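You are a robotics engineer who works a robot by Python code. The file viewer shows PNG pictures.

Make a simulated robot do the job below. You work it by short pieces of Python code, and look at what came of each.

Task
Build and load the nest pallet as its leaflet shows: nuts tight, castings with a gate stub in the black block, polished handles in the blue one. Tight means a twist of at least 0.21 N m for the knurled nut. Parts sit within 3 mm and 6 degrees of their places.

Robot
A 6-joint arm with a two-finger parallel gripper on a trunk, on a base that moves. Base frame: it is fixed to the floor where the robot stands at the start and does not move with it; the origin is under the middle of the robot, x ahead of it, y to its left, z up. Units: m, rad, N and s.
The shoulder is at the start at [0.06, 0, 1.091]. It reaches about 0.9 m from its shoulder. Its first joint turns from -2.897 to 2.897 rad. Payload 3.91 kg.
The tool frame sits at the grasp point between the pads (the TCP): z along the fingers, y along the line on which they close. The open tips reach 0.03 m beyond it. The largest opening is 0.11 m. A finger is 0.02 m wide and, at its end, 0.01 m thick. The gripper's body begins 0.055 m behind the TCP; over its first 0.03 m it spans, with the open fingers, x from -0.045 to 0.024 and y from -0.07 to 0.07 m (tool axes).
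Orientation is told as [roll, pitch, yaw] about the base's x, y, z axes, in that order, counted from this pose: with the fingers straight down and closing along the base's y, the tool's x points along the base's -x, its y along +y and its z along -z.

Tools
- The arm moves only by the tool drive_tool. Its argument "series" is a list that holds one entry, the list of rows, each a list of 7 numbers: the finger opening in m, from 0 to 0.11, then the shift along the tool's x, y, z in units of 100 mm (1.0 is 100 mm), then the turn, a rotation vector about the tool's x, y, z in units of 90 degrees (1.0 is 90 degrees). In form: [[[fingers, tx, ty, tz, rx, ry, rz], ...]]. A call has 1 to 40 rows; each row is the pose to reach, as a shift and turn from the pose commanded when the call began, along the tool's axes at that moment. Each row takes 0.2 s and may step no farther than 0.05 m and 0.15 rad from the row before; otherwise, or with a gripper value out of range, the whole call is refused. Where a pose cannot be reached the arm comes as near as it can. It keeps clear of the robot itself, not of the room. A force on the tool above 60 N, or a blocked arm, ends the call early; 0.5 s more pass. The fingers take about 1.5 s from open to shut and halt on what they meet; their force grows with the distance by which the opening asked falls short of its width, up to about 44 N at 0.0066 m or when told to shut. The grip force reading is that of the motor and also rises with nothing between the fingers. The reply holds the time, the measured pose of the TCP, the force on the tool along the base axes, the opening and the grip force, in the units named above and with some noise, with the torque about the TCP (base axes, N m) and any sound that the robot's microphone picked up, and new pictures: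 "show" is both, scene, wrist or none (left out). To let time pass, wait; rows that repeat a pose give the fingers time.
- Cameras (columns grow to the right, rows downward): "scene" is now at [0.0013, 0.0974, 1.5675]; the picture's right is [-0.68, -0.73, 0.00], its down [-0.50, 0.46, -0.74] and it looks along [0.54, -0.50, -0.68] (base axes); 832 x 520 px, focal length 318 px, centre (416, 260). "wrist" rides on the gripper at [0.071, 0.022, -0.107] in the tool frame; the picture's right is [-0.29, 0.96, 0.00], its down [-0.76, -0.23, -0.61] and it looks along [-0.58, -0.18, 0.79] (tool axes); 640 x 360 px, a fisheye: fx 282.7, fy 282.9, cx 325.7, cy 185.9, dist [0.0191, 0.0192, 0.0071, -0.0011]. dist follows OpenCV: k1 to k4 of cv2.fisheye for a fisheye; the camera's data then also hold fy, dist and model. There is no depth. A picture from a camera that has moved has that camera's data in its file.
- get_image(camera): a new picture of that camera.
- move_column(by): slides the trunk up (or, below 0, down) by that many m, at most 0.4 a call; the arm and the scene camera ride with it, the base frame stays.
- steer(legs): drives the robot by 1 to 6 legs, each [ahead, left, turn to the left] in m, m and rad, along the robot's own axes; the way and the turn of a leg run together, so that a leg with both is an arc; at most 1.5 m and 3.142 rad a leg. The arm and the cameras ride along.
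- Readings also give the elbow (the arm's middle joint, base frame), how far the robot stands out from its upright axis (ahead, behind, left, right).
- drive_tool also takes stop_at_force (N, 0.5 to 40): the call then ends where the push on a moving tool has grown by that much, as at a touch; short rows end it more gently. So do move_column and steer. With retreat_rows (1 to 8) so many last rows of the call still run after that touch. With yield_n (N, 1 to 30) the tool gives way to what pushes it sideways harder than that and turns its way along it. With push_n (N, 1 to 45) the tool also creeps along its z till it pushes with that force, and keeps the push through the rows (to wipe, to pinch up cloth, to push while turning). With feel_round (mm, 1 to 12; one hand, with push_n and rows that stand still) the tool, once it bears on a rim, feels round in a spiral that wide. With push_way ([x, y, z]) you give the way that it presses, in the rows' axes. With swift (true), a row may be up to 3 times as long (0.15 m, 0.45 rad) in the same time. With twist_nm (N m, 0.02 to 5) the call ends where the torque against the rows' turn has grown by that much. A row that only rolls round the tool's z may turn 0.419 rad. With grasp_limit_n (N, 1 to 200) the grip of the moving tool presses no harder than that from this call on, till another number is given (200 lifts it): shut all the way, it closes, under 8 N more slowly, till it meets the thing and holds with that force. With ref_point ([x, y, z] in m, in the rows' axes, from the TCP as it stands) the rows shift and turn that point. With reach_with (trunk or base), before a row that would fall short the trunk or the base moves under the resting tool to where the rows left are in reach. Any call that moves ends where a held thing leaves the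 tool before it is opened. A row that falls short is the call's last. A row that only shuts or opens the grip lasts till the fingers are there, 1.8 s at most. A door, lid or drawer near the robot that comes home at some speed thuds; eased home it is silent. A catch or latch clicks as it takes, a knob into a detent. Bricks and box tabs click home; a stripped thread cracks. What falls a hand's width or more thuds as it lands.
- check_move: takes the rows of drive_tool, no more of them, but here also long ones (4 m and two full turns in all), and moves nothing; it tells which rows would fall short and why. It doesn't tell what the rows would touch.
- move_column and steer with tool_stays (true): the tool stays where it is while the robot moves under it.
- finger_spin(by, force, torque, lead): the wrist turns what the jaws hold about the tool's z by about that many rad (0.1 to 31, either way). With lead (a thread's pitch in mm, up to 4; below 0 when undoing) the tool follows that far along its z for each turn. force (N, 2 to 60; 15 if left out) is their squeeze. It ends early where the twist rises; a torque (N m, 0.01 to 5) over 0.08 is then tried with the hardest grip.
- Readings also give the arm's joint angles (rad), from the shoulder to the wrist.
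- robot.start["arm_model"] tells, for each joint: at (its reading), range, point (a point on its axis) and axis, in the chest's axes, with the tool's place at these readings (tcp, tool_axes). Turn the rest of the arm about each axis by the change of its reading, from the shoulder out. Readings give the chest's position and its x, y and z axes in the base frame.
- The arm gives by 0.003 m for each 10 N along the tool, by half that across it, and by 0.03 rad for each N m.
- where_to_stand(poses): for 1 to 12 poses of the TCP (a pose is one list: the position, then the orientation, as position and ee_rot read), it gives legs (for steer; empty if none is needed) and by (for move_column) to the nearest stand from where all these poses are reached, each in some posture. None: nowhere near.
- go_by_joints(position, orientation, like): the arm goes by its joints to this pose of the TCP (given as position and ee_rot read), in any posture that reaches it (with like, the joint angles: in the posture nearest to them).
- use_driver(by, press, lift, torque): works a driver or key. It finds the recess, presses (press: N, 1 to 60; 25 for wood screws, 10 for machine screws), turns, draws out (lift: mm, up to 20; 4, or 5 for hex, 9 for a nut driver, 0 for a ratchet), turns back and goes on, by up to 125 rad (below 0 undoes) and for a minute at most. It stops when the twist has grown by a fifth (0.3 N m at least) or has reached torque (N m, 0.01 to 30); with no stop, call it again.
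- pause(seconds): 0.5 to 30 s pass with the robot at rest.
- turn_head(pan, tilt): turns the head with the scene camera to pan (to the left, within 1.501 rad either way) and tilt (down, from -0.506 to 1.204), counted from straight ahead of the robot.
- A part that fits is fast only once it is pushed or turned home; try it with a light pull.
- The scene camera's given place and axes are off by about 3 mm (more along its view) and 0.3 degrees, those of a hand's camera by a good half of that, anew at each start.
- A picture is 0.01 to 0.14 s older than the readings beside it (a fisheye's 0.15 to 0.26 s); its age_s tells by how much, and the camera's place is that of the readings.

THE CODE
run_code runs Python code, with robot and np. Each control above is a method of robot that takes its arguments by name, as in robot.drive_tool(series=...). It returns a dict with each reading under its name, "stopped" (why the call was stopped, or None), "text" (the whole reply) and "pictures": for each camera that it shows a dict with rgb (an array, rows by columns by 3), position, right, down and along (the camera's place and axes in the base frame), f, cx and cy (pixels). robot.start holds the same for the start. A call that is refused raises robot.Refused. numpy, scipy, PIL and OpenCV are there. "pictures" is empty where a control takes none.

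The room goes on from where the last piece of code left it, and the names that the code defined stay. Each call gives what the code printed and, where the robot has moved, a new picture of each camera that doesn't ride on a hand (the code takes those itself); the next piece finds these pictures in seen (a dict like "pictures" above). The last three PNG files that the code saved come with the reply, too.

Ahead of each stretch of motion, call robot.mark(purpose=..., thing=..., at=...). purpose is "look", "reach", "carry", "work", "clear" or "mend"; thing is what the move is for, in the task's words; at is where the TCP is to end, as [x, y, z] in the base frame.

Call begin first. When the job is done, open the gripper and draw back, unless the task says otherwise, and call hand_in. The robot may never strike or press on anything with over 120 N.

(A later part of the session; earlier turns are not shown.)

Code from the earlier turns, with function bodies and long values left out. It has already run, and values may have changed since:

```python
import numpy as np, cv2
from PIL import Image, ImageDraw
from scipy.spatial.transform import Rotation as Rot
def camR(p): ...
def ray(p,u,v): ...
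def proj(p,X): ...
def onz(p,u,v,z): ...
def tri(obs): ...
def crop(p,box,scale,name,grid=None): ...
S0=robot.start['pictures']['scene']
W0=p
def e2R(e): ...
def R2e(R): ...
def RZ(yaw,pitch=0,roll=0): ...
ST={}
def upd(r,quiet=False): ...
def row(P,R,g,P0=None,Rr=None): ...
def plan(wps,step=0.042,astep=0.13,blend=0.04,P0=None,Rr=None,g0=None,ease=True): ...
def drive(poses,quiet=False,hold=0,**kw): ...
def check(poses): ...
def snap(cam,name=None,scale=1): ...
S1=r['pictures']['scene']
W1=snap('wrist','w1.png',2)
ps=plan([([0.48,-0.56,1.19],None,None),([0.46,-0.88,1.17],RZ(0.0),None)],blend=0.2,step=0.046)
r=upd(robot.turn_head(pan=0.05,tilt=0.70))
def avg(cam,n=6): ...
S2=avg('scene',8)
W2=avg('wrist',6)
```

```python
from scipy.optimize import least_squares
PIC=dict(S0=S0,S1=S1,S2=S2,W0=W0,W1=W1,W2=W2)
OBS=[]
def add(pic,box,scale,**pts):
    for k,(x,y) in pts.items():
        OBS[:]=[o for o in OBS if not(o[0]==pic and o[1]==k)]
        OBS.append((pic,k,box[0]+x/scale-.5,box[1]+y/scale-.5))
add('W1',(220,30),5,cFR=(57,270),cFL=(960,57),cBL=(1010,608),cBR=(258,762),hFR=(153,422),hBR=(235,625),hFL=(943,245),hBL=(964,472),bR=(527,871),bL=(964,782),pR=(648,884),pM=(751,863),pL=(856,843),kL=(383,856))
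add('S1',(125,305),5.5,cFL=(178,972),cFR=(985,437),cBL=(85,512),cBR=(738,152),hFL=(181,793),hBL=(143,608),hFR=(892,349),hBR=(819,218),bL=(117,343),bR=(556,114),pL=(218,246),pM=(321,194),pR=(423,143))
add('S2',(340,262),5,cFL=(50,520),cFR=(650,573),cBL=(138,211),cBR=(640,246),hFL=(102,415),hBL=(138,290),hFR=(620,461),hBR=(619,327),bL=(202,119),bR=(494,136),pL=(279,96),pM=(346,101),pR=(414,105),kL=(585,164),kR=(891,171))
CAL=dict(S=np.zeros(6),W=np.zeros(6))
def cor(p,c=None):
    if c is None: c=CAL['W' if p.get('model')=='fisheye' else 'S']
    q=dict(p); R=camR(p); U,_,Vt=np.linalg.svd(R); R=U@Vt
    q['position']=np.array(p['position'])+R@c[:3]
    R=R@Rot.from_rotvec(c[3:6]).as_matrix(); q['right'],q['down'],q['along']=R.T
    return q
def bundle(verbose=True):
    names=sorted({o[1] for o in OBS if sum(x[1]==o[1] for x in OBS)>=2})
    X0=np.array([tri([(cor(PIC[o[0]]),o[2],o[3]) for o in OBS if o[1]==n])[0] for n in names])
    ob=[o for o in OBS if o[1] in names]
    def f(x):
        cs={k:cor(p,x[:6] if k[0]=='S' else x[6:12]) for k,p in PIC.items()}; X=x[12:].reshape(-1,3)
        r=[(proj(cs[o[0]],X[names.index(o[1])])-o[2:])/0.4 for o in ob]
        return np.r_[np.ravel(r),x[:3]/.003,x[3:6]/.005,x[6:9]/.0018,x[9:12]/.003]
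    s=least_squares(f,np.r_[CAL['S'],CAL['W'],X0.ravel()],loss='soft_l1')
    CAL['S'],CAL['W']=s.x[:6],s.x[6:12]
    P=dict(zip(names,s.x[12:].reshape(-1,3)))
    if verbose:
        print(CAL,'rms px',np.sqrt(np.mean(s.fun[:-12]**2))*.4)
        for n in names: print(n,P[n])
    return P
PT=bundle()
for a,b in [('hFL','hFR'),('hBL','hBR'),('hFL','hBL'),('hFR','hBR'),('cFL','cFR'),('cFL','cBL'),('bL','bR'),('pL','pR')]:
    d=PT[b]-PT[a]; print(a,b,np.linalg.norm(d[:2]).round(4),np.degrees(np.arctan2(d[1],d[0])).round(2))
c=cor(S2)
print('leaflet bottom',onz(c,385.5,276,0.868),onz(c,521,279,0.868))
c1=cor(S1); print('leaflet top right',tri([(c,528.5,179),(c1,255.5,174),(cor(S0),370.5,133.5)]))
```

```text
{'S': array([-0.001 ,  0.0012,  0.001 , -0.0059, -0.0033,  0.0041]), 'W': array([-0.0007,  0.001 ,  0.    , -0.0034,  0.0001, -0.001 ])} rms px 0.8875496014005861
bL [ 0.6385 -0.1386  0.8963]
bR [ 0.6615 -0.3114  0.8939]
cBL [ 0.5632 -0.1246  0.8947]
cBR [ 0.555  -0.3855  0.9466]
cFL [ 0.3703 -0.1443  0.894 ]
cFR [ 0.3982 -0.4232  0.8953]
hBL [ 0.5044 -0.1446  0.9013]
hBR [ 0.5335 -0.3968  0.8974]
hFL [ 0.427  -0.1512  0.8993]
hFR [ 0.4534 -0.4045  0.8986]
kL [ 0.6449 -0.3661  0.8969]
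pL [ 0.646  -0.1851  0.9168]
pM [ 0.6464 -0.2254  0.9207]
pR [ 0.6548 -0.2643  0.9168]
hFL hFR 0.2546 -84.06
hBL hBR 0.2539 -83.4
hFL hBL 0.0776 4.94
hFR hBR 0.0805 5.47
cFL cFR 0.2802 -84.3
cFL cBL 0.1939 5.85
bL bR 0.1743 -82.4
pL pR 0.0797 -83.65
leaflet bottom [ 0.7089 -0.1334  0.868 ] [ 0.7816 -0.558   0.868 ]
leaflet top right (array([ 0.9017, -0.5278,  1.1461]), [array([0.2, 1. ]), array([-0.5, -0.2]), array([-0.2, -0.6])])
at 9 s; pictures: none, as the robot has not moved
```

```python
OBS[:]=[o for o in OBS if not(o[0]=='S1' and o[1] in('cBR','hBR'))]
PT=bundle()
for o in OBS:
    if o[1] in PT: print(o[0],o[1],np.round(proj(cor(PIC[o[0]]),PT[o[1]])-o[2:],1),end='; ')
crop(W1,(140,70,240,190),8,'a.png',10)
crop(W2,(480,0,640,160),6,'b.png',10)
crop(S1,(425,180,565,275),8,'c.png',10)
```

```text
{'S': array([-0.0014,  0.0023,  0.0005, -0.0049, -0.0029,  0.0042]), 'W': array([-0.0006,  0.0012,  0.    , -0.0027,  0.0001, -0.0011])} rms px 0.16922931030514549
bL [ 0.639  -0.1383  0.8955]
bR [ 0.6617 -0.3114  0.8935]
cBL [ 0.5637 -0.1242  0.8937]
cBR [ 0.5924 -0.4031  0.897 ]
cFL [ 0.3703 -0.1441  0.8933]
cFR [ 0.3981 -0.4231  0.8952]
hBL [ 0.5047 -0.1442  0.9003]
hBR [ 0.5332 -0.3966  0.8976]
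hFL [ 0.4272 -0.1509  0.8985]
hFR [ 0.4533 -0.4045  0.8982]
kL [ 0.6455 -0.3662  0.896 ]
pL [ 0.6462 -0.185   0.9163]
pM [ 0.6466 -0.2253  0.9202]
pR [ 0.6549 -0.2642  0.9164]
W1 cFR [-0.  0.]; W1 cFL [-0.7  0.2]; W1 cBL [0.  0.1]; W1 cBR [ 0.1 -0.2]; W1 hFR [ 0.  -0.1]; W1 hBR [-0.   0.1]; W1 hFL [ 0.1 -0.1]; W1 hBL [ 0.3 -0.1]; W1 bR [ 0.  -0.1]; W1 bL [ 0.  -0.1]; W1 pR [ 0. -0.]; W1 pM [-0.  0.]; W1 pL [-0.1  0.2]; W1 kL [-0.1  0.3]; S1 cFL [-0.1  0.3]; S1 cFR [-0.  -0.4]; S1 cBL [-0.   0.3]; S1 hFL [ 0.1 -0.1]; S1 hBL [ 0.1 -0. ]; S1 hFR [ 0.1 -0.1]; S1 bL [ 0. -0.]; S1 bR [-0.1 -0.2]; S1 pL [-0.   0.2]; S1 pM [0.  0.1]; S1 pR [-0. -0.]; S2 cFL [-0.2 -0.1]; S2 cFR [-0.4  0.4]; S2 cBL [ 0.3 -0.2]; S2 cBR [ 0.1 -0.3]; S2 hFL [ 0.1 -0. ]; S2 hBL [ 0.2 -0.1]; S2 hFR [-0.1 -0.1]; S2 hBR [-0.1  0.1]; S2 bL [ 0. -0.]; S2 bR [0.1 0. ]; S2 pL [0.  0.1]; S2 pM [-0. -0.]; S2 pR [0. 0.]; S2 kL [-0.2  0.5];
at 9 s; pictures: a.png, b.png, c.png
```

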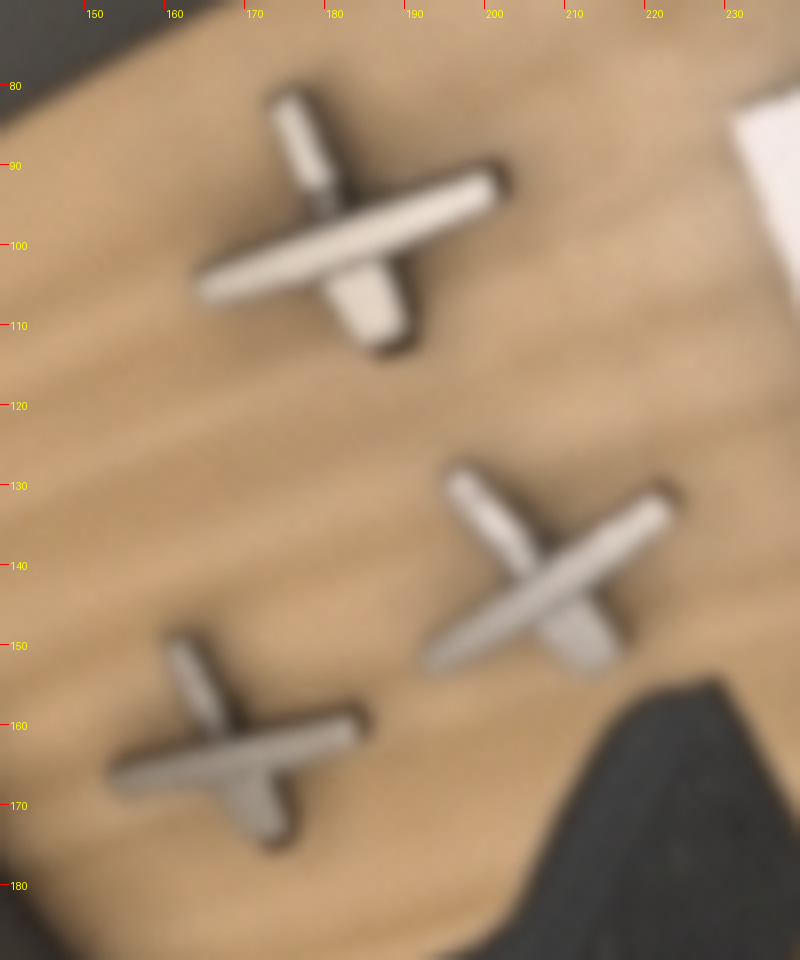

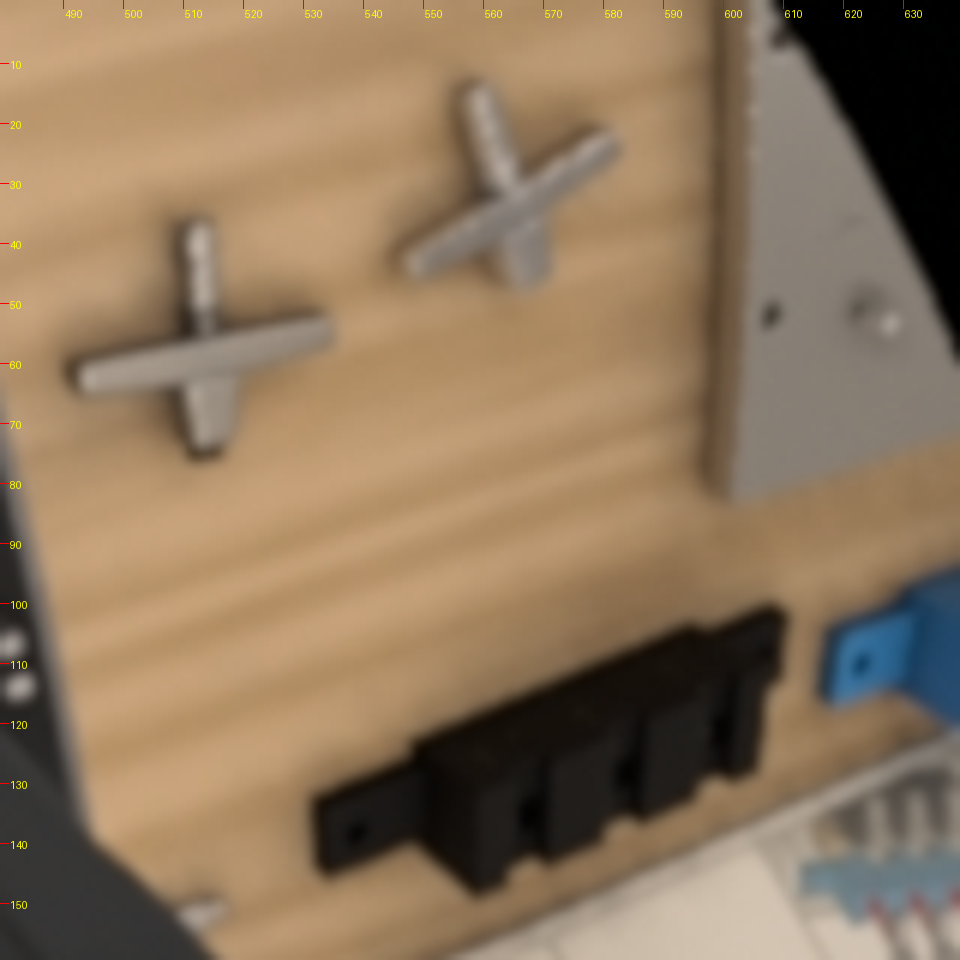

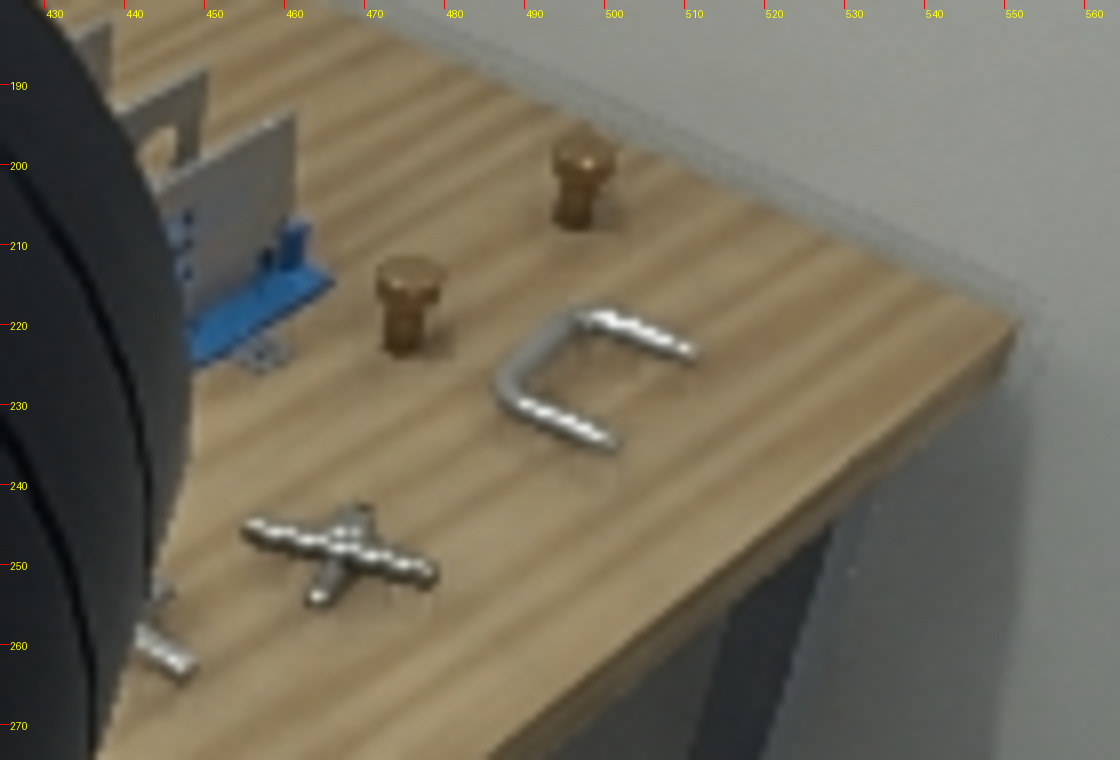

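```python
add('W2',(480,0),6,hBR=(771,316),bR=(862,664),kR=(356,832),Bs=(477,92),Bl=(612,143),Br=(409,268),Cs=(199,228),Cl=(328,327),Cr=(80,381))
add('W1',(140,70),8,As=(285,102),Al=(495,184),Ar=(200,292),Bs=(457,478),Bl=(668,504),Br=(428,665),Cs=(178,645),Cl=(358,724),Cr=(112,781))
add('S2',(340,262),5,As=(868,673),Al=(775,595),Ar=(947,617),Bs=(848,487),Bl=(747,444),Br=(895,422),Cs=(1039,472),Cl=(951,408),Cr=(1110,429))
add('S1',(425,180),8,n1=(410,272),n2=(584,152),u2a=(617,445),u2b=(697,357),Fr=(433,575),Fl=(247,526),Fs=(316,597),tc=(1017,322))
add('S0',(400,120),5,n1=(611,217),n2=(666,162),u2a=(731,289),u2b=(747,246),Fr=(672,346),Fl=(579,335),Fs=(626,358),tc=(887,230))
add('W2',(140,80),5.5,u2a=(228,400),u2b=(103,522),Fr=(527,228),Fl=(753,372),Fs=(699,218))
add('W2',(0,0),2,tc=(201,340))
PT=bundle()
AM=robot.start['arm_model']; JI=[0,1,3,4,5,6]
Jat=np.array(AM['at'])[JI]; Jp=np.array(AM['point'])[JI]; Ja=np.array(AM['axis'])[JI]; Ja/=np.linalg.norm(Ja,axis=1)[:,None]; Jr=np.array(AM['range'])[JI]
def fk(q):
    R=np.eye(3);t=np.zeros(3);pts=[]
    for i in range(6):
        pts.append(R@Jp[i]+t)
        Ri=Rot.from_rotvec(Ja[i]*(q[i]-Jat[i])).as_matrix(); t=t+R@(Jp[i]-Ri@Jp[i]); R=R@Ri
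    return R@np.array(AM['tcp'])+t,R@np.array(AM['tool_axes']).T,np.array(pts)
def chest():
    r=ST['r']; return np.array(r['chest position']),np.array(r['chest axes']).T
def qnow(): return np.array(ST['r']['joint angles'])[JI]
def ik(P,R,q0=None,ch=None):
    c,C=chest() if ch is None else ch; q0=qnow() if q0 is None else q0
    Pl=C.T@(np.asarray(P)-c);Rl=C.T@R
    def f(q):
        p,r,_=fk(q); return np.r_[(p-Pl)*5,Rot.from_matrix(r.T@Rl).as_rotvec()]
    s=least_squares(f,np.clip(q0,Jr[:,0]+1e-4,Jr[:,1]-1e-4),bounds=(Jr[:,0],Jr[:,1]))
    return s.x,np.linalg.norm(s.fun)
print(ik(ST['P'],ST['R']),qnow())
print(ik([0.65,-0.225,1.0],RZ(0.13+np.pi/2)),ik([0.657,-0.453,1.05],RZ(0.13+np.pi/2)))
```

```text
{'S': array([-0.0011,  0.0004,  0.0009, -0.0067, -0.0031,  0.004 ]), 'W': array([-0.0004,  0.0021,  0.0007, -0.0021,  0.0008, -0.    ])} rms px 0.19019141321120836
Al [ 0.4045 -0.4808  0.8876]
Ar [ 0.4101 -0.5577  0.8896]
As [ 0.3756 -0.5217  0.8883]
Bl [ 0.4827 -0.4652  0.8891]
Br [ 0.5106 -0.538   0.89  ]
Bs [ 0.4671 -0.5137  0.8882]
Cl [ 0.5237 -0.5648  0.8895]
Cr [ 0.527  -0.6427  0.8905]
Cs [ 0.4936 -0.6049  0.8894]
Fl [ 0.5785 -0.9982  0.8903]
Fr [ 0.5165 -1.0438  0.8865]
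Fs [ 0.5289 -0.994   0.8903]
bL [ 0.642  -0.1372  0.8928]
bR [ 0.6648 -0.3111  0.8905]
cBL [ 0.5662 -0.1229  0.8913]
cBR [ 0.5942 -0.4032  0.8953]
cFL [ 0.3715 -0.1435  0.8922]
cFR [ 0.3993 -0.4232  0.8936]
hBL [ 0.5066 -0.1433  0.8985]
hBR [ 0.536  -0.3971  0.894 ]
hFL [ 0.4287 -0.1502  0.897 ]
hFR [ 0.4548 -0.4045  0.8966]
kL [ 0.6476 -0.3662  0.8942]
kR [ 0.6831 -0.5407  0.8904]
n1 [ 0.6497 -1.1459  0.9178]
n2 [ 0.6778 -1.2802  0.9175]
pL [ 0.6489 -0.1842  0.9141]
pM [ 0.6491 -0.2247  0.9183]
pR [ 0.6572 -0.2639  0.9145]
tc [ 0.5072 -1.3996  0.8712]
u2a [ 0.5352 -1.1663  0.8858]
u2b [ 0.5596 -1.2401  0.8883]
(array([ 0.874 ,  0.6169,  0.952 , -0.0014,  1.5724, -0.7162]), np.float64(3.9422234352450105e-15)) [ 0.874  0.625  0.941  0.     1.576 -0.717]
(array([-0.3348,  1.2046,  0.4086, -0.0012,  1.5287, -1.2081]), np.float64(1.1644631642854676e-09)) (array([ 0.0137,  0.9159,  0.8086, -0.0013,  1.417 , -1.5565]), np.float64(2.0244795099394484e-13))
at 9 s; pictures: none, as the robot has not moved
```

```python
# wrist camera in tool frame
Rt=e2R(robot.start['ee_rot']); Wc_R=Rt.T@camR(W0); Wc_p=Rt.T@(np.array(W0['position'])-np.array(robot.start['position']))
print(Wc_p,Wc_R.T)
def wcam(P,R):
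    q={k:v for k,v in W0.items()}; q['position']=np.asarray(P)+R@Wc_p; q['right'],q['down'],q['along']=(R@Wc_R).T; return q
c=cor(S2);c1=cor(S1)
LBL=onz(c,385.5,276,0.884);LBR=onz(c,521,279,0.884);LTR=tri([(c,528.5,179),(c1,255.5,174),(cor(S0),370.5,133.5)])[0];LTL=LTR+LBL-LBR
print(LBL,LBR,LTR)
def leafview(P,R):
    im=Image.fromarray(W2['rgb']).copy(); d=ImageDraw.Draw(im); q=wcam(P,R)
    for i in range(5):
        pts=[LBL+(LBR-LBL)*i/4+(LTL-LBL)*t for t in np.linspace(0,.9,12)]; d.line([tuple(x) for x in proj(q,pts)],fill=(255,0,0))
    for t in (0,.45,.9):
        pts=[LBL+(LBR-LBL)*s+(LTL-LBL)*t for s in np.linspace(0,1,12)]; d.line([tuple(x) for x in proj(q,pts)],fill=(255,0,0))
    for k in ('kL','kR','bL','bR','hFL','hFR','hBL','hBR'): d.text(tuple(proj(q,PT[k])),k,fill=(0,255,0))
    return im
ims=[leafview([0.62,-0.47,1.07],RZ(1.77)),leafview([0.665,-0.4535,1.0],RZ(1.77)),leafview([0.653,-0.224,1.0],RZ(1.70)),leafview([0.653,-0.224,1.0],RZ(-1.44))]
M=Image.new('RGB',(1280,720))
for i,im in enumerate(ims): M.paste(im,((i%2)*640,(i//2)*360))
M.save('a.png')
```

```text
[ 0.0707  0.0222 -0.1068] [[-0.2902  0.957  -0.0004]
 [-0.7593 -0.2305 -0.6086]
 [-0.5825 -0.1763  0.7935]]
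[ 0.6928 -0.1394  0.884 ] [ 0.7639 -0.5543  0.884 ] [ 0.9017 -0.528   1.146 ]
at 9 s; pictures: a.png
```

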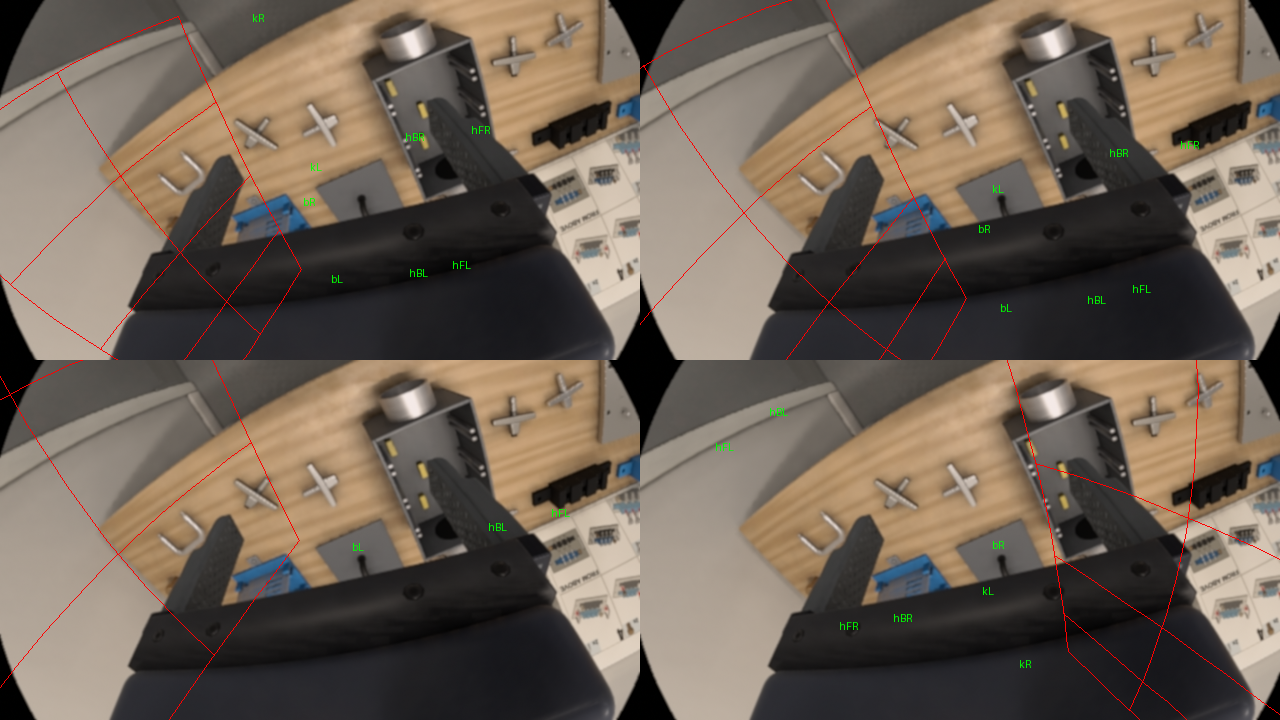

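```python
robot.mark(purpose='reach',thing='blue block',at=[0.653,-0.224,0.92])
ps=plan([([0.56,-0.70,1.14],RZ(0.95),0.085),([0.625,-0.53,1.09],RZ(1.70),0.066)],blend=0.1,astep=0.14)
check(ps)
r=drive(ps)
W3=avg('wrist',5);PIC['W3']=W3
Image.fromarray(W3['rgb']).resize((1280,720),Image.BICUBIC).save('a.png')
def rect(p,O,ex,ey,nx,ny,name=None):
    """picture of the plane O+ex*i/nx+ey*j/ny"""
    I,J=np.meshgrid((np.arange(nx)+.5)/nx,(np.arange(ny)+.5)/ny)
    X=np.asarray(O)+I[...,None]*np.asarray(ex)+J[...,None]*np.asarray(ey)
    uv=proj(cor(p),X).astype(np.float32)
    im=cv2.remap(p['rgb'],uv[...,0],uv[...,1],cv2.INTER_CUBIC)
    if name: Image.fromarray(im).save(name)
    return im
_=rect(W3,LTL,LTR-LTL,LBL-LTL,1400,990,'b.png')
```

```text
every row is in reach
t 13.4 pos [0.6256, -0.5316, 1.093] rot [0.002, 0.0, 1.693] F [0.4, -0.5, -0.3] T [-0.01, 0.0, -0.01] w 0.066 gf 0.0 stop None
    joint angles: [0.15, 0.771, 0.0, 0.937, 0.0, 1.431, -1.688]
    joints allow a turn about the tool's z of: [4.712, -1.222]
at 13 s; pictures: scene, a.png, b.png
```

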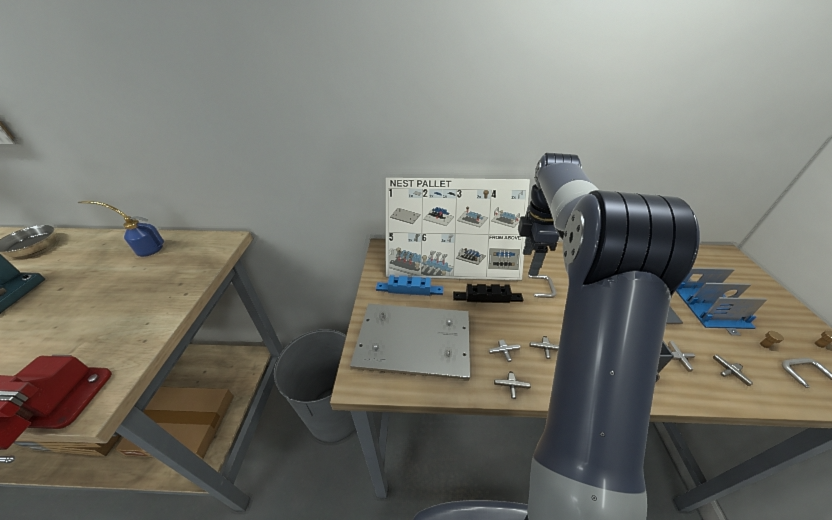

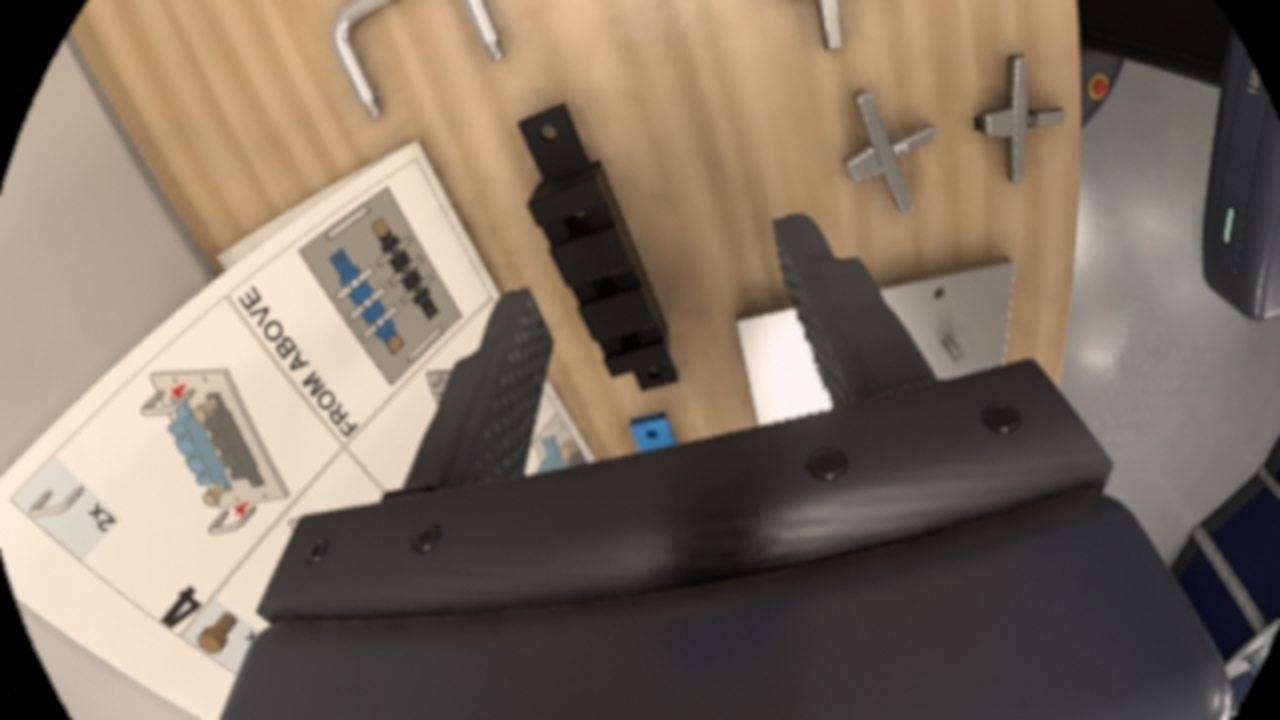

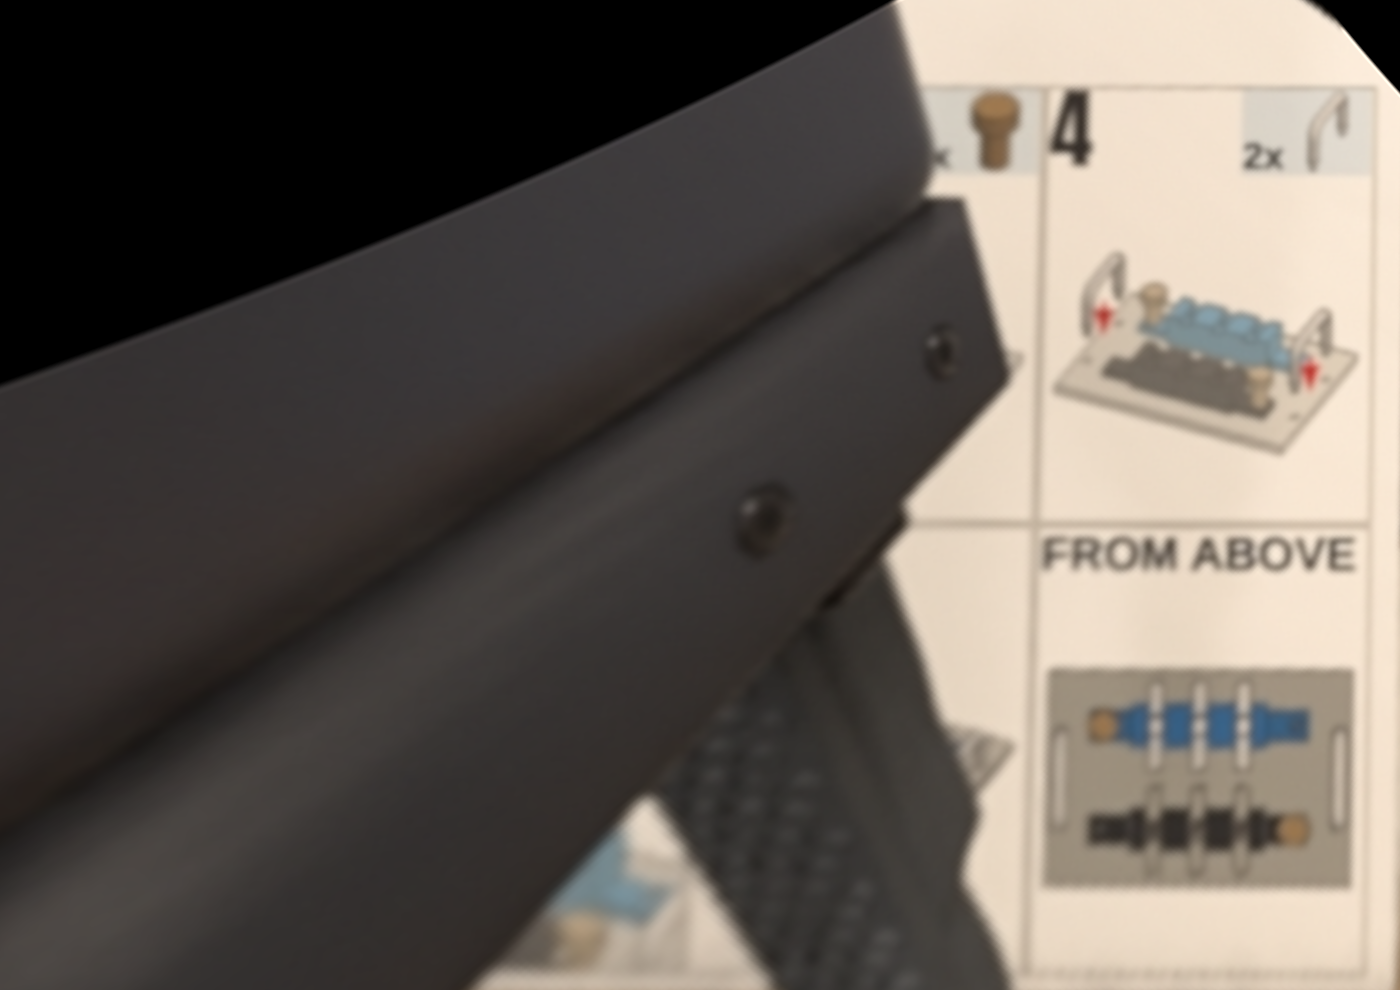

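```python
S3=avg('scene',8);PIC['S3']=S3
crop(W3,(220,30,380,240),5,'c.png',10)
ps=plan([([0.635,-0.36,1.06],RZ(1.70),0.066)])
r=drive(ps)
W4=avg('wrist',5);PIC['W4']=W4
Image.fromarray(W4['rgb']).resize((1280,720),Image.BICUBIC).save('a.png')
_=rect(W4,LTL,LTR-LTL,LBL-LTL,1400,990,'b.png')
```

```text
t 15.1 pos [0.6351, -0.3575, 1.0564] rot [-0.001, 0.002, 1.703] F [0.4, -0.1, -0.2] T [-0.01, -0.02, 0.01] w 0.066 gf 0.0 stop None
    joint angles: [-0.145, 0.913, 0.0, 0.794, 0.0, 1.436, -1.401]
    joints allow a turn about the tool's z of: [4.363, -1.571]
at 15 s; pictures: scene, c.png, a.png, b.png
```

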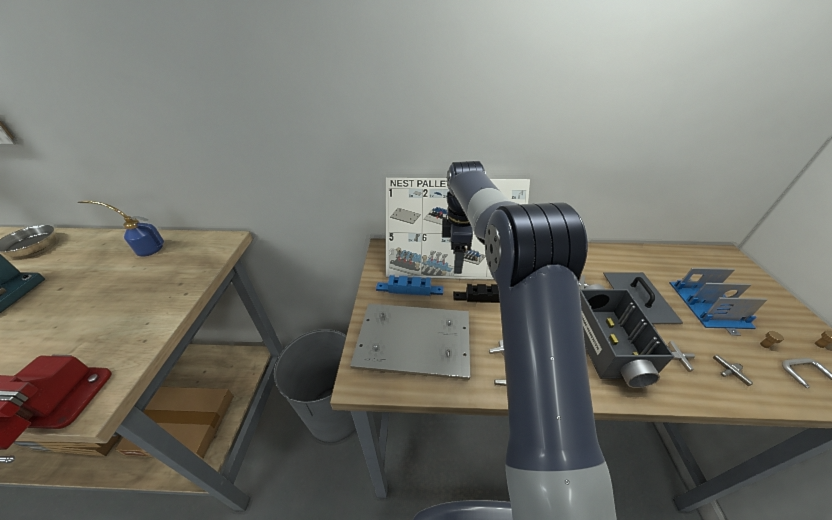

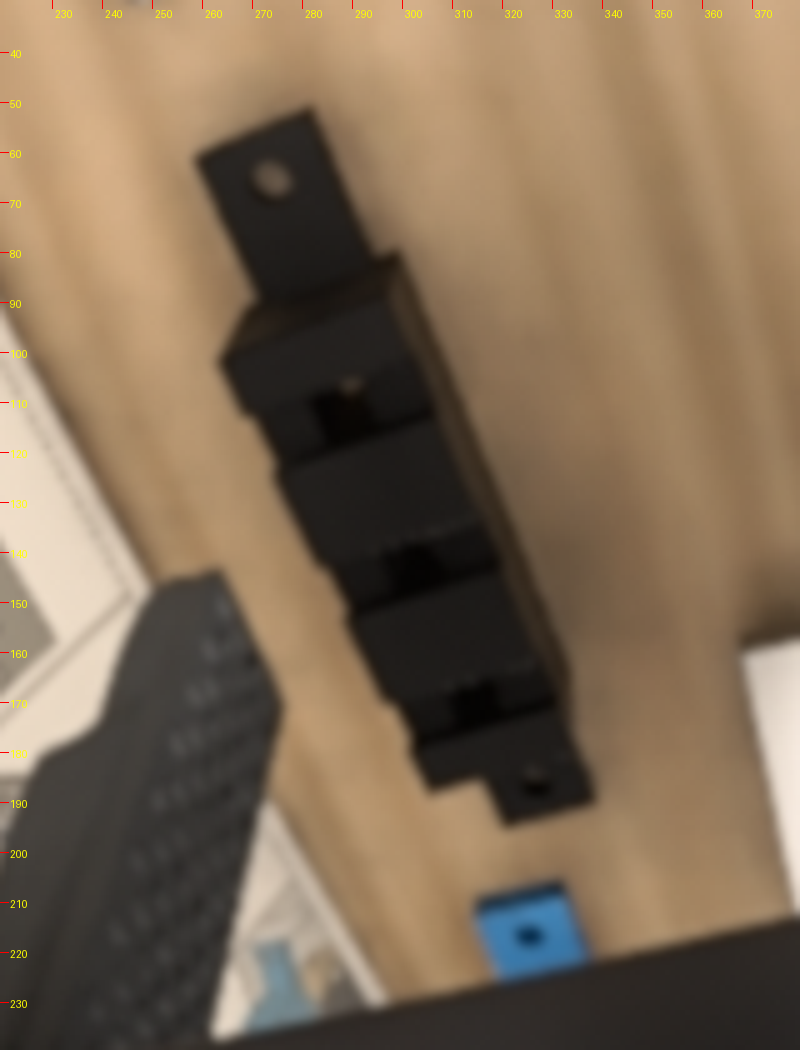

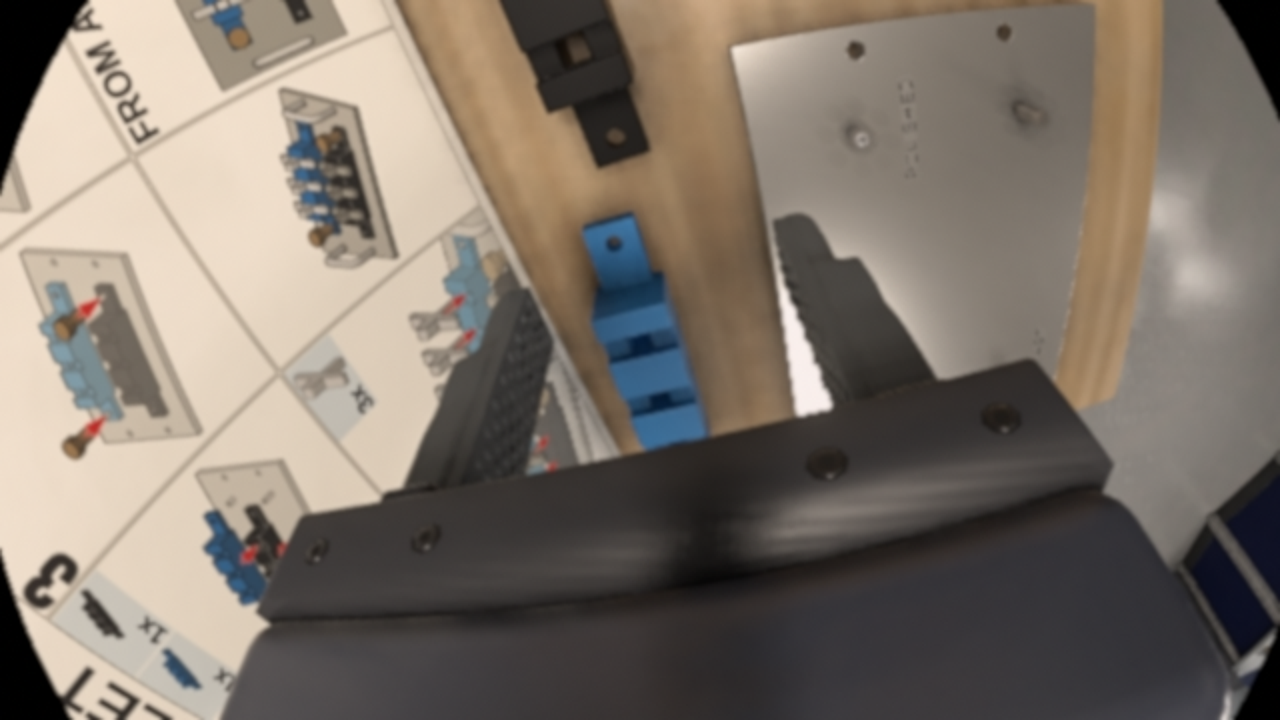

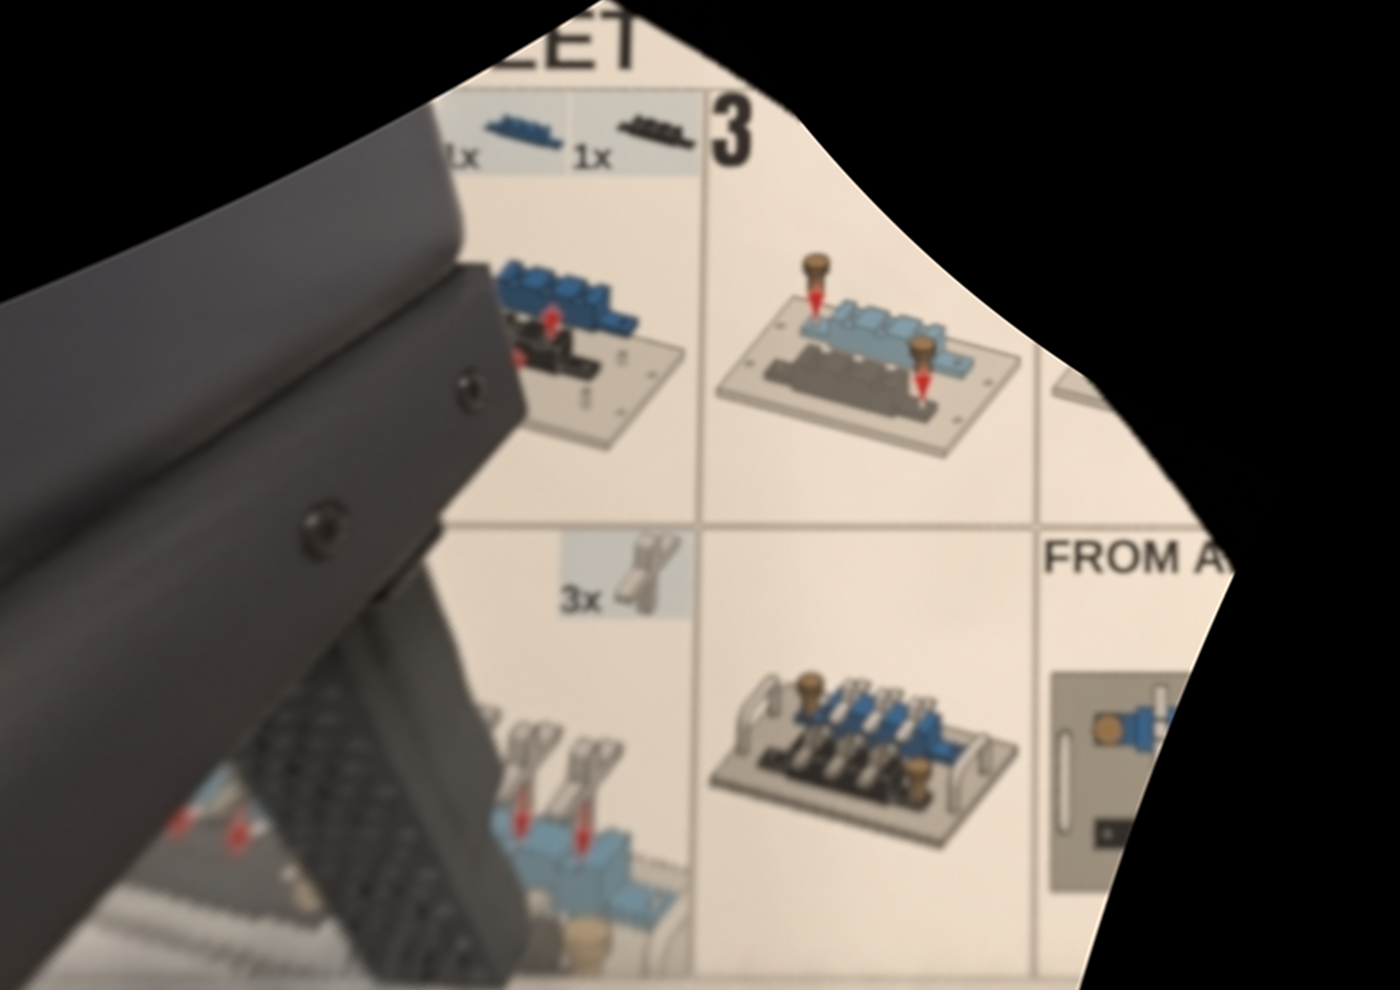

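```python
def toolpose(p):
    R=camR(p)@Wc_R.T; U,_,Vt=np.linalg.svd(R); R=U@Vt
    return np.array(p['position'])-R@Wc_p,R
for k in ('W1','W2','W3','W4'):
    P,R=toolpose(PIC[k]); print(k,P,R2e(R))
for i in range(3):
    q=snap('wrist'); print(q['position'],q['along'],q['age_s'])
print(ST['r']['text'])
crop(W4,(270,0,380,230),4.5,'a.png',10)
crop(W4,(355,0,565,100),6,'b.png',10)
crop(W3,(400,10,550,190),5.5,'c.png',10)
```

```text
W1 [ 0.3702 -0.2693  1.2075] [-0.0017  0.0034  0.1575]
W2 [ 0.4588 -0.8812  1.1697] [ 0.0001 -0.0005  0.0009]
W3 [ 0.6271 -0.5306  1.0918] [-0.0011 -0.0001  1.6963]
W4 [ 0.6362 -0.3583  1.0567] [0.002  0.002  1.7043]
[ 0.6238 -0.4311  1.1637] [ 0.0959  0.599  -0.795 ] 0.167
[ 0.6238 -0.4311  1.1637] [ 0.0959  0.599  -0.795 ] 0.167
[ 0.6238 -0.4311  1.1637] [ 0.0959  0.599  -0.795 ] 0.167
time_s: 15.1
position: [0.6351, -0.3575, 1.0564]
ee_rot: [-0.001, 0.002, 1.703]
ft_force: [0.4, -0.1, -0.2]
torque: [-0.01, -0.02, 0.01]
grip_width: 0.066
gripper_force: 0.0
joint angles: [-0.145, 0.913, 0.0, 0.794, 0.0, 1.436, -1.401]
elbow: [0.3206, -0.4565, 1.3346]
joints allow a turn about the tool's z of: [4.363, -1.571]
trunk travel left (down, up): [-0.531, 0.059]
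robot x, y, heading: [0.0027, -0.5471, 0.154]
stands out: [0.71, 0.296, 0.296, 0.296]
chest position: [0.0057, -0.5454, 1.0908]
chest axes: [[0.9876, 0.157, -0.0012], [-0.157, 0.9876, -0.0007], [0.001, 0.0008, 1.0]]
head pan, tilt: [0.051, 0.702]
at 15 s; pictures: a.png, b.png, c.png
```

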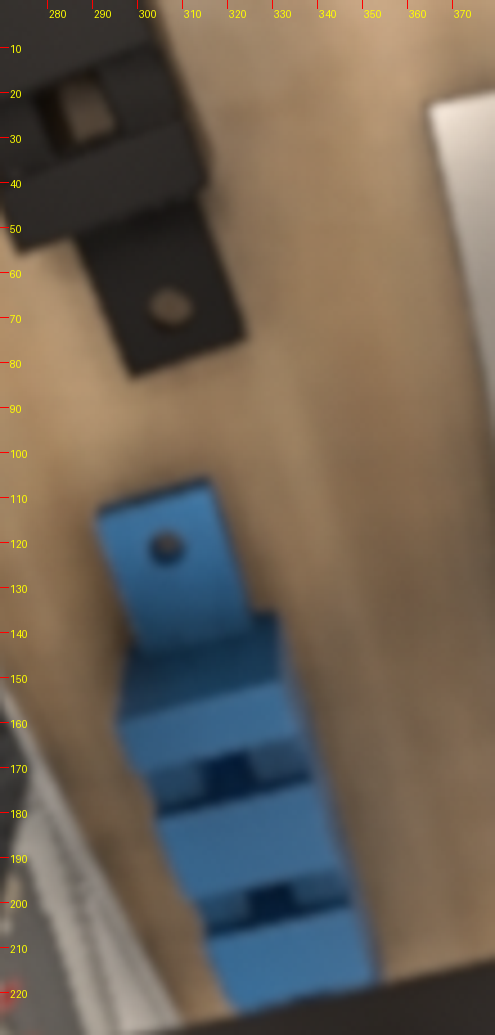

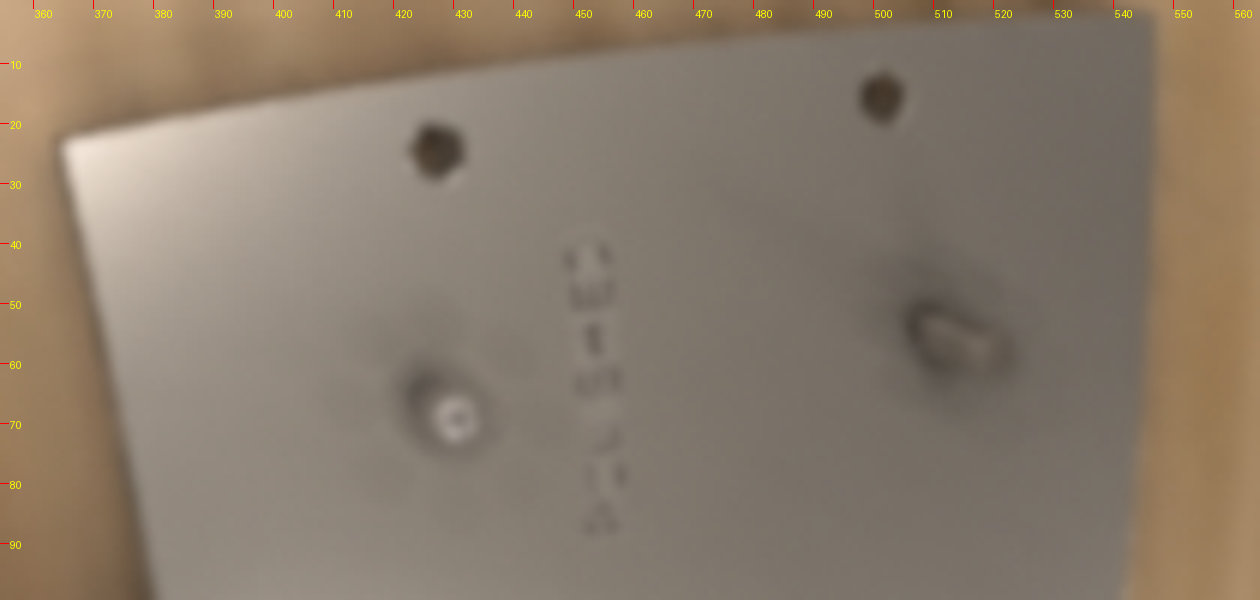

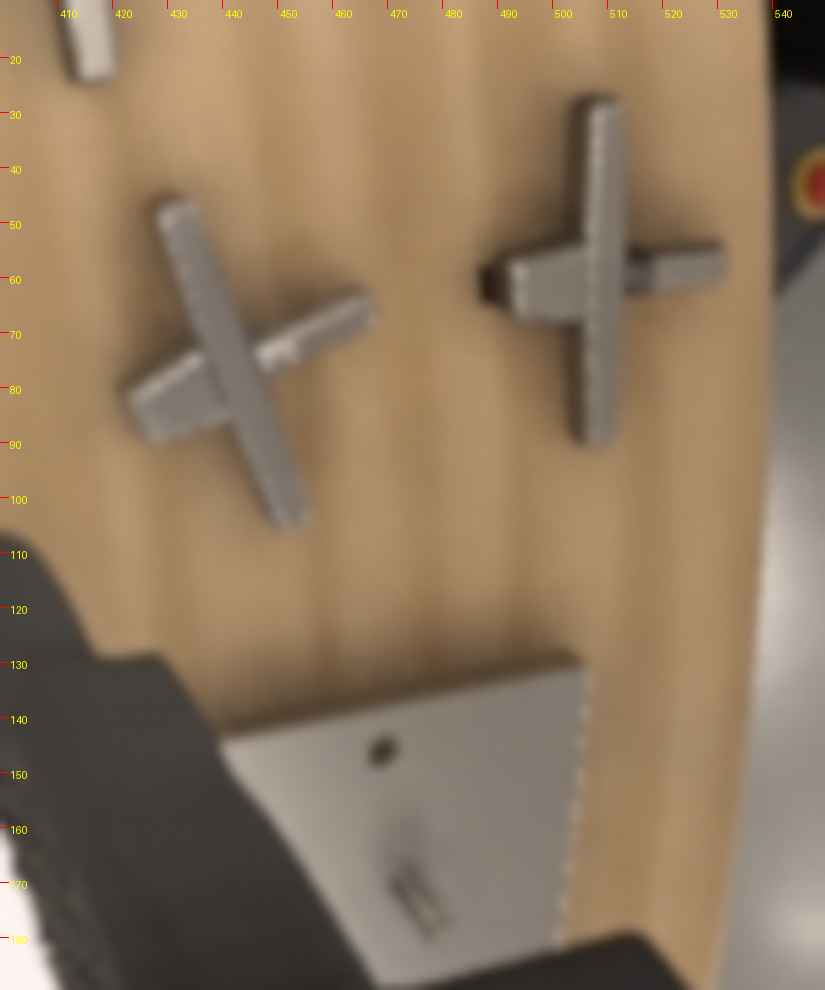

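```python
add('W4',(270,0),4.5,bRb=(96,518),bRf=(211,487),bR=(167,549),kLb=(131,378),kLf=(248,339),kL=(170,310))
add('W3',(220,30),5,kRb=(195,158),kRf=(314,108),kR=(272,180),kLb=(505,828),kLf=(596,801),kL=(536,782),bRb=(476,913),bRf=(563,895),bR=(529,936))
add('W4',(355,0),6,cBR=(62,143),hBR=(437,151),hFR=(882,97),pinBR=(456,418),stFR=(997,358))
add('W3',(400,10),5.5,cFR=(587,664),hFR=(382,751),stFR=(433,923))
add('W2',(480,0),6,pinBR=(890,323),kRb=(322,875),kRf=(313,800))
add('W1',(220,30),5,pinBR=(345,634),pinFL=(820,256),stFR=(243,394),stBL=(865,540),bRb=(505,899),bRf=(491,848),bLb=(997,802),bLf=(990,749),kLb=(425,878),kLf=(402,828))
add('S1',(125,305),5.5,pinBR=(714,245),pinFL=(302,716),stFR=(791,398),stBL=(232,500))
add('S2',(340,262),5,pinBR=(544,297),pinFL=(177,423),stFR=(541,447),stBL=(209,259))
DP={}
def cor(p,c=None,dp=None):
    if c is None: c=CAL['W' if p.get('model')=='fisheye' else 'S']
    if dp is None: dp=p.get('dp')
    c=c[:6]+(0 if dp is None else dp)
    q=dict(p); R=camR(p); U,_,Vt=np.linalg.svd(R); R=U@Vt
    q['position']=np.array(p['position'])+R@c[:3]
    R=R@Rot.from_rotvec(c[3:6]).as_matrix(); q['right'],q['down'],q['along']=R.T
    return q
def bundle(verbose=True,show=None,sp=0.0004,sr=0.001):
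    from collections import Counter
    cnt=Counter(o[1] for o in OBS); names=sorted(n for n in cnt if cnt[n]>=2); ni={n:i for i,n in enumerate(names)}
    ob=[o for o in OBS if o[1] in ni]; pics=sorted({o[0] for o in ob})
    X0=np.array([tri([(cor(PIC[o[0]]),o[2],o[3]) for o in ob if o[1]==n])[0] for n in names])
    grp={k:(np.array([ni[o[1]] for o in ob if o[0]==k]),np.array([o[2:] for o in ob if o[0]==k])) for k in pics}
    n0=12+6*len(pics)
    def f(x):
        X=x[n0:].reshape(-1,3); D=x[12:n0].reshape(-1,6); r=[]
        for i,k in enumerate(pics):
            r.append(((proj(cor(PIC[k],x[:6] if k[0]=='S' else x[6:12],D[i]),X[grp[k][0]])-grp[k][1])/0.35).ravel())
        return np.r_[np.concatenate(r),x[:3]/.003,x[3:6]/.005,x[6:9]/.0018,x[9:12]/.003,(D/np.array([sp]*3+[sr]*3)).ravel()]
    s=least_squares(f,np.r_[CAL['S'],CAL['W'],np.zeros(6*len(pics)),X0.ravel()],loss='soft_l1',x_scale=0.001)
    CAL['S'],CAL['W']=s.x[:6],s.x[6:12]
    for i,k in enumerate(pics): PIC[k]['dp']=s.x[12+6*i:18+6*i]
    P=dict(zip(names,s.x[n0:].reshape(-1,3)))
    if verbose:
        print(CAL,'rms px',np.sqrt(np.mean(s.fun[:-n0]**2))*.35)
        for k in pics: print(k,PIC[k]['dp']*1000)
        for n in names:
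            if show is None or n.startswith(show): print(n,P[n])
        for o in ob:
            e=proj(cor(PIC[o[0]]),P[o[1]])-o[2:]
            if np.abs(e).max()>0.8: print('  big',o[0],o[1],e.round(1))
    return P
PT=bundle()
```

```text
{'S': array([-0.0008,  0.0006,  0.0005, -0.0069, -0.0033,  0.0046]), 'W': array([-0.0011,  0.0009,  0.0003, -0.0034,  0.0023,  0.0002])} rms px 0.2018909401119751
S0 [-0.0082  0.0207  0.0182 -0.2819 -0.2046  0.0451]
S1 [ 0.0716  0.016  -0.0064 -0.0471  0.0433 -0.3913]
S2 [-0.0769 -0.0267 -0.0028  0.1587  0.0462  0.5104]
W1 [-0.1061  0.0498 -0.0527 -0.2755 -0.1936 -0.0857]
W2 [ 0.0702  0.1141 -0.1134 -0.0726  0.1493  0.4404]
W3 [0.2152 0.0133 0.0426 0.0412 0.6453 0.144 ]
W4 [-0.235  -0.1427  0.1397  0.0479 -0.3111 -0.4912]
Al [ 0.4039 -0.4807  0.8878]
Ar [ 0.4096 -0.5576  0.8896]
As [ 0.3751 -0.5216  0.8882]
Bl [ 0.4819 -0.465   0.8896]
Br [ 0.5099 -0.5378  0.8904]
Bs [ 0.4664 -0.5135  0.8885]
Cl [ 0.523  -0.5645  0.8898]
Cr [ 0.5263 -0.6424  0.8907]
Cs [ 0.4929 -0.6046  0.8896]
Fl [ 0.5782 -0.998   0.8899]
Fr [ 0.5162 -1.0437  0.8859]
Fs [ 0.5286 -0.9939  0.8897]
bL [ 0.6406 -0.1375  0.894 ]
bR [ 0.6639 -0.3111  0.8915]
bRb [ 0.6785 -0.3218  0.8909]
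bRf [ 0.6514 -0.3241  0.8899]
cBL [ 0.5647 -0.1234  0.8928]
cBR [ 0.5933 -0.403   0.8959]
cFL [ 0.3706 -0.1437  0.8932]
cFR [ 0.3984 -0.4231  0.8944]
hBL [ 0.5053 -0.1437  0.8999]
hBR [ 0.5347 -0.397   0.8951]
hFL [ 0.4275 -0.1506  0.8984]
hFR [ 0.4548 -0.4052  0.8952]
kL [ 0.6527 -0.3668  0.8895]
kLb [ 0.664  -0.3529  0.8901]
kLf [ 0.6373 -0.3572  0.8894]
kR [ 0.6818 -0.541   0.8915]
kRb [ 0.6983 -0.5491  0.8876]
kRf [ 0.6705 -0.5542  0.8852]
n1 [ 0.6504 -1.1472  0.9163]
n2 [ 0.6786 -1.2819  0.9158]
pL [ 0.6477 -0.1843  0.915 ]
pM [ 0.6479 -0.2248  0.9191]
pR [ 0.6562 -0.2639  0.9152]
pinBR [ 0.5369 -0.3563  0.9074]
pinFL [ 0.4255 -0.1909  0.9071]
stBL [ 0.5166 -0.1821  0.9201]
stFR [ 0.4427 -0.3664  0.9162]
tc [ 0.5072 -1.4004  0.8697]
u2a [ 0.5349 -1.1664  0.8849]
u2b [ 0.5595 -1.2404  0.8872]
  big W1 kL [0.4 0.8]
  big W3 stFR [0.8 0.2]
at 15 s; pictures: none, as the robot has not moved
```

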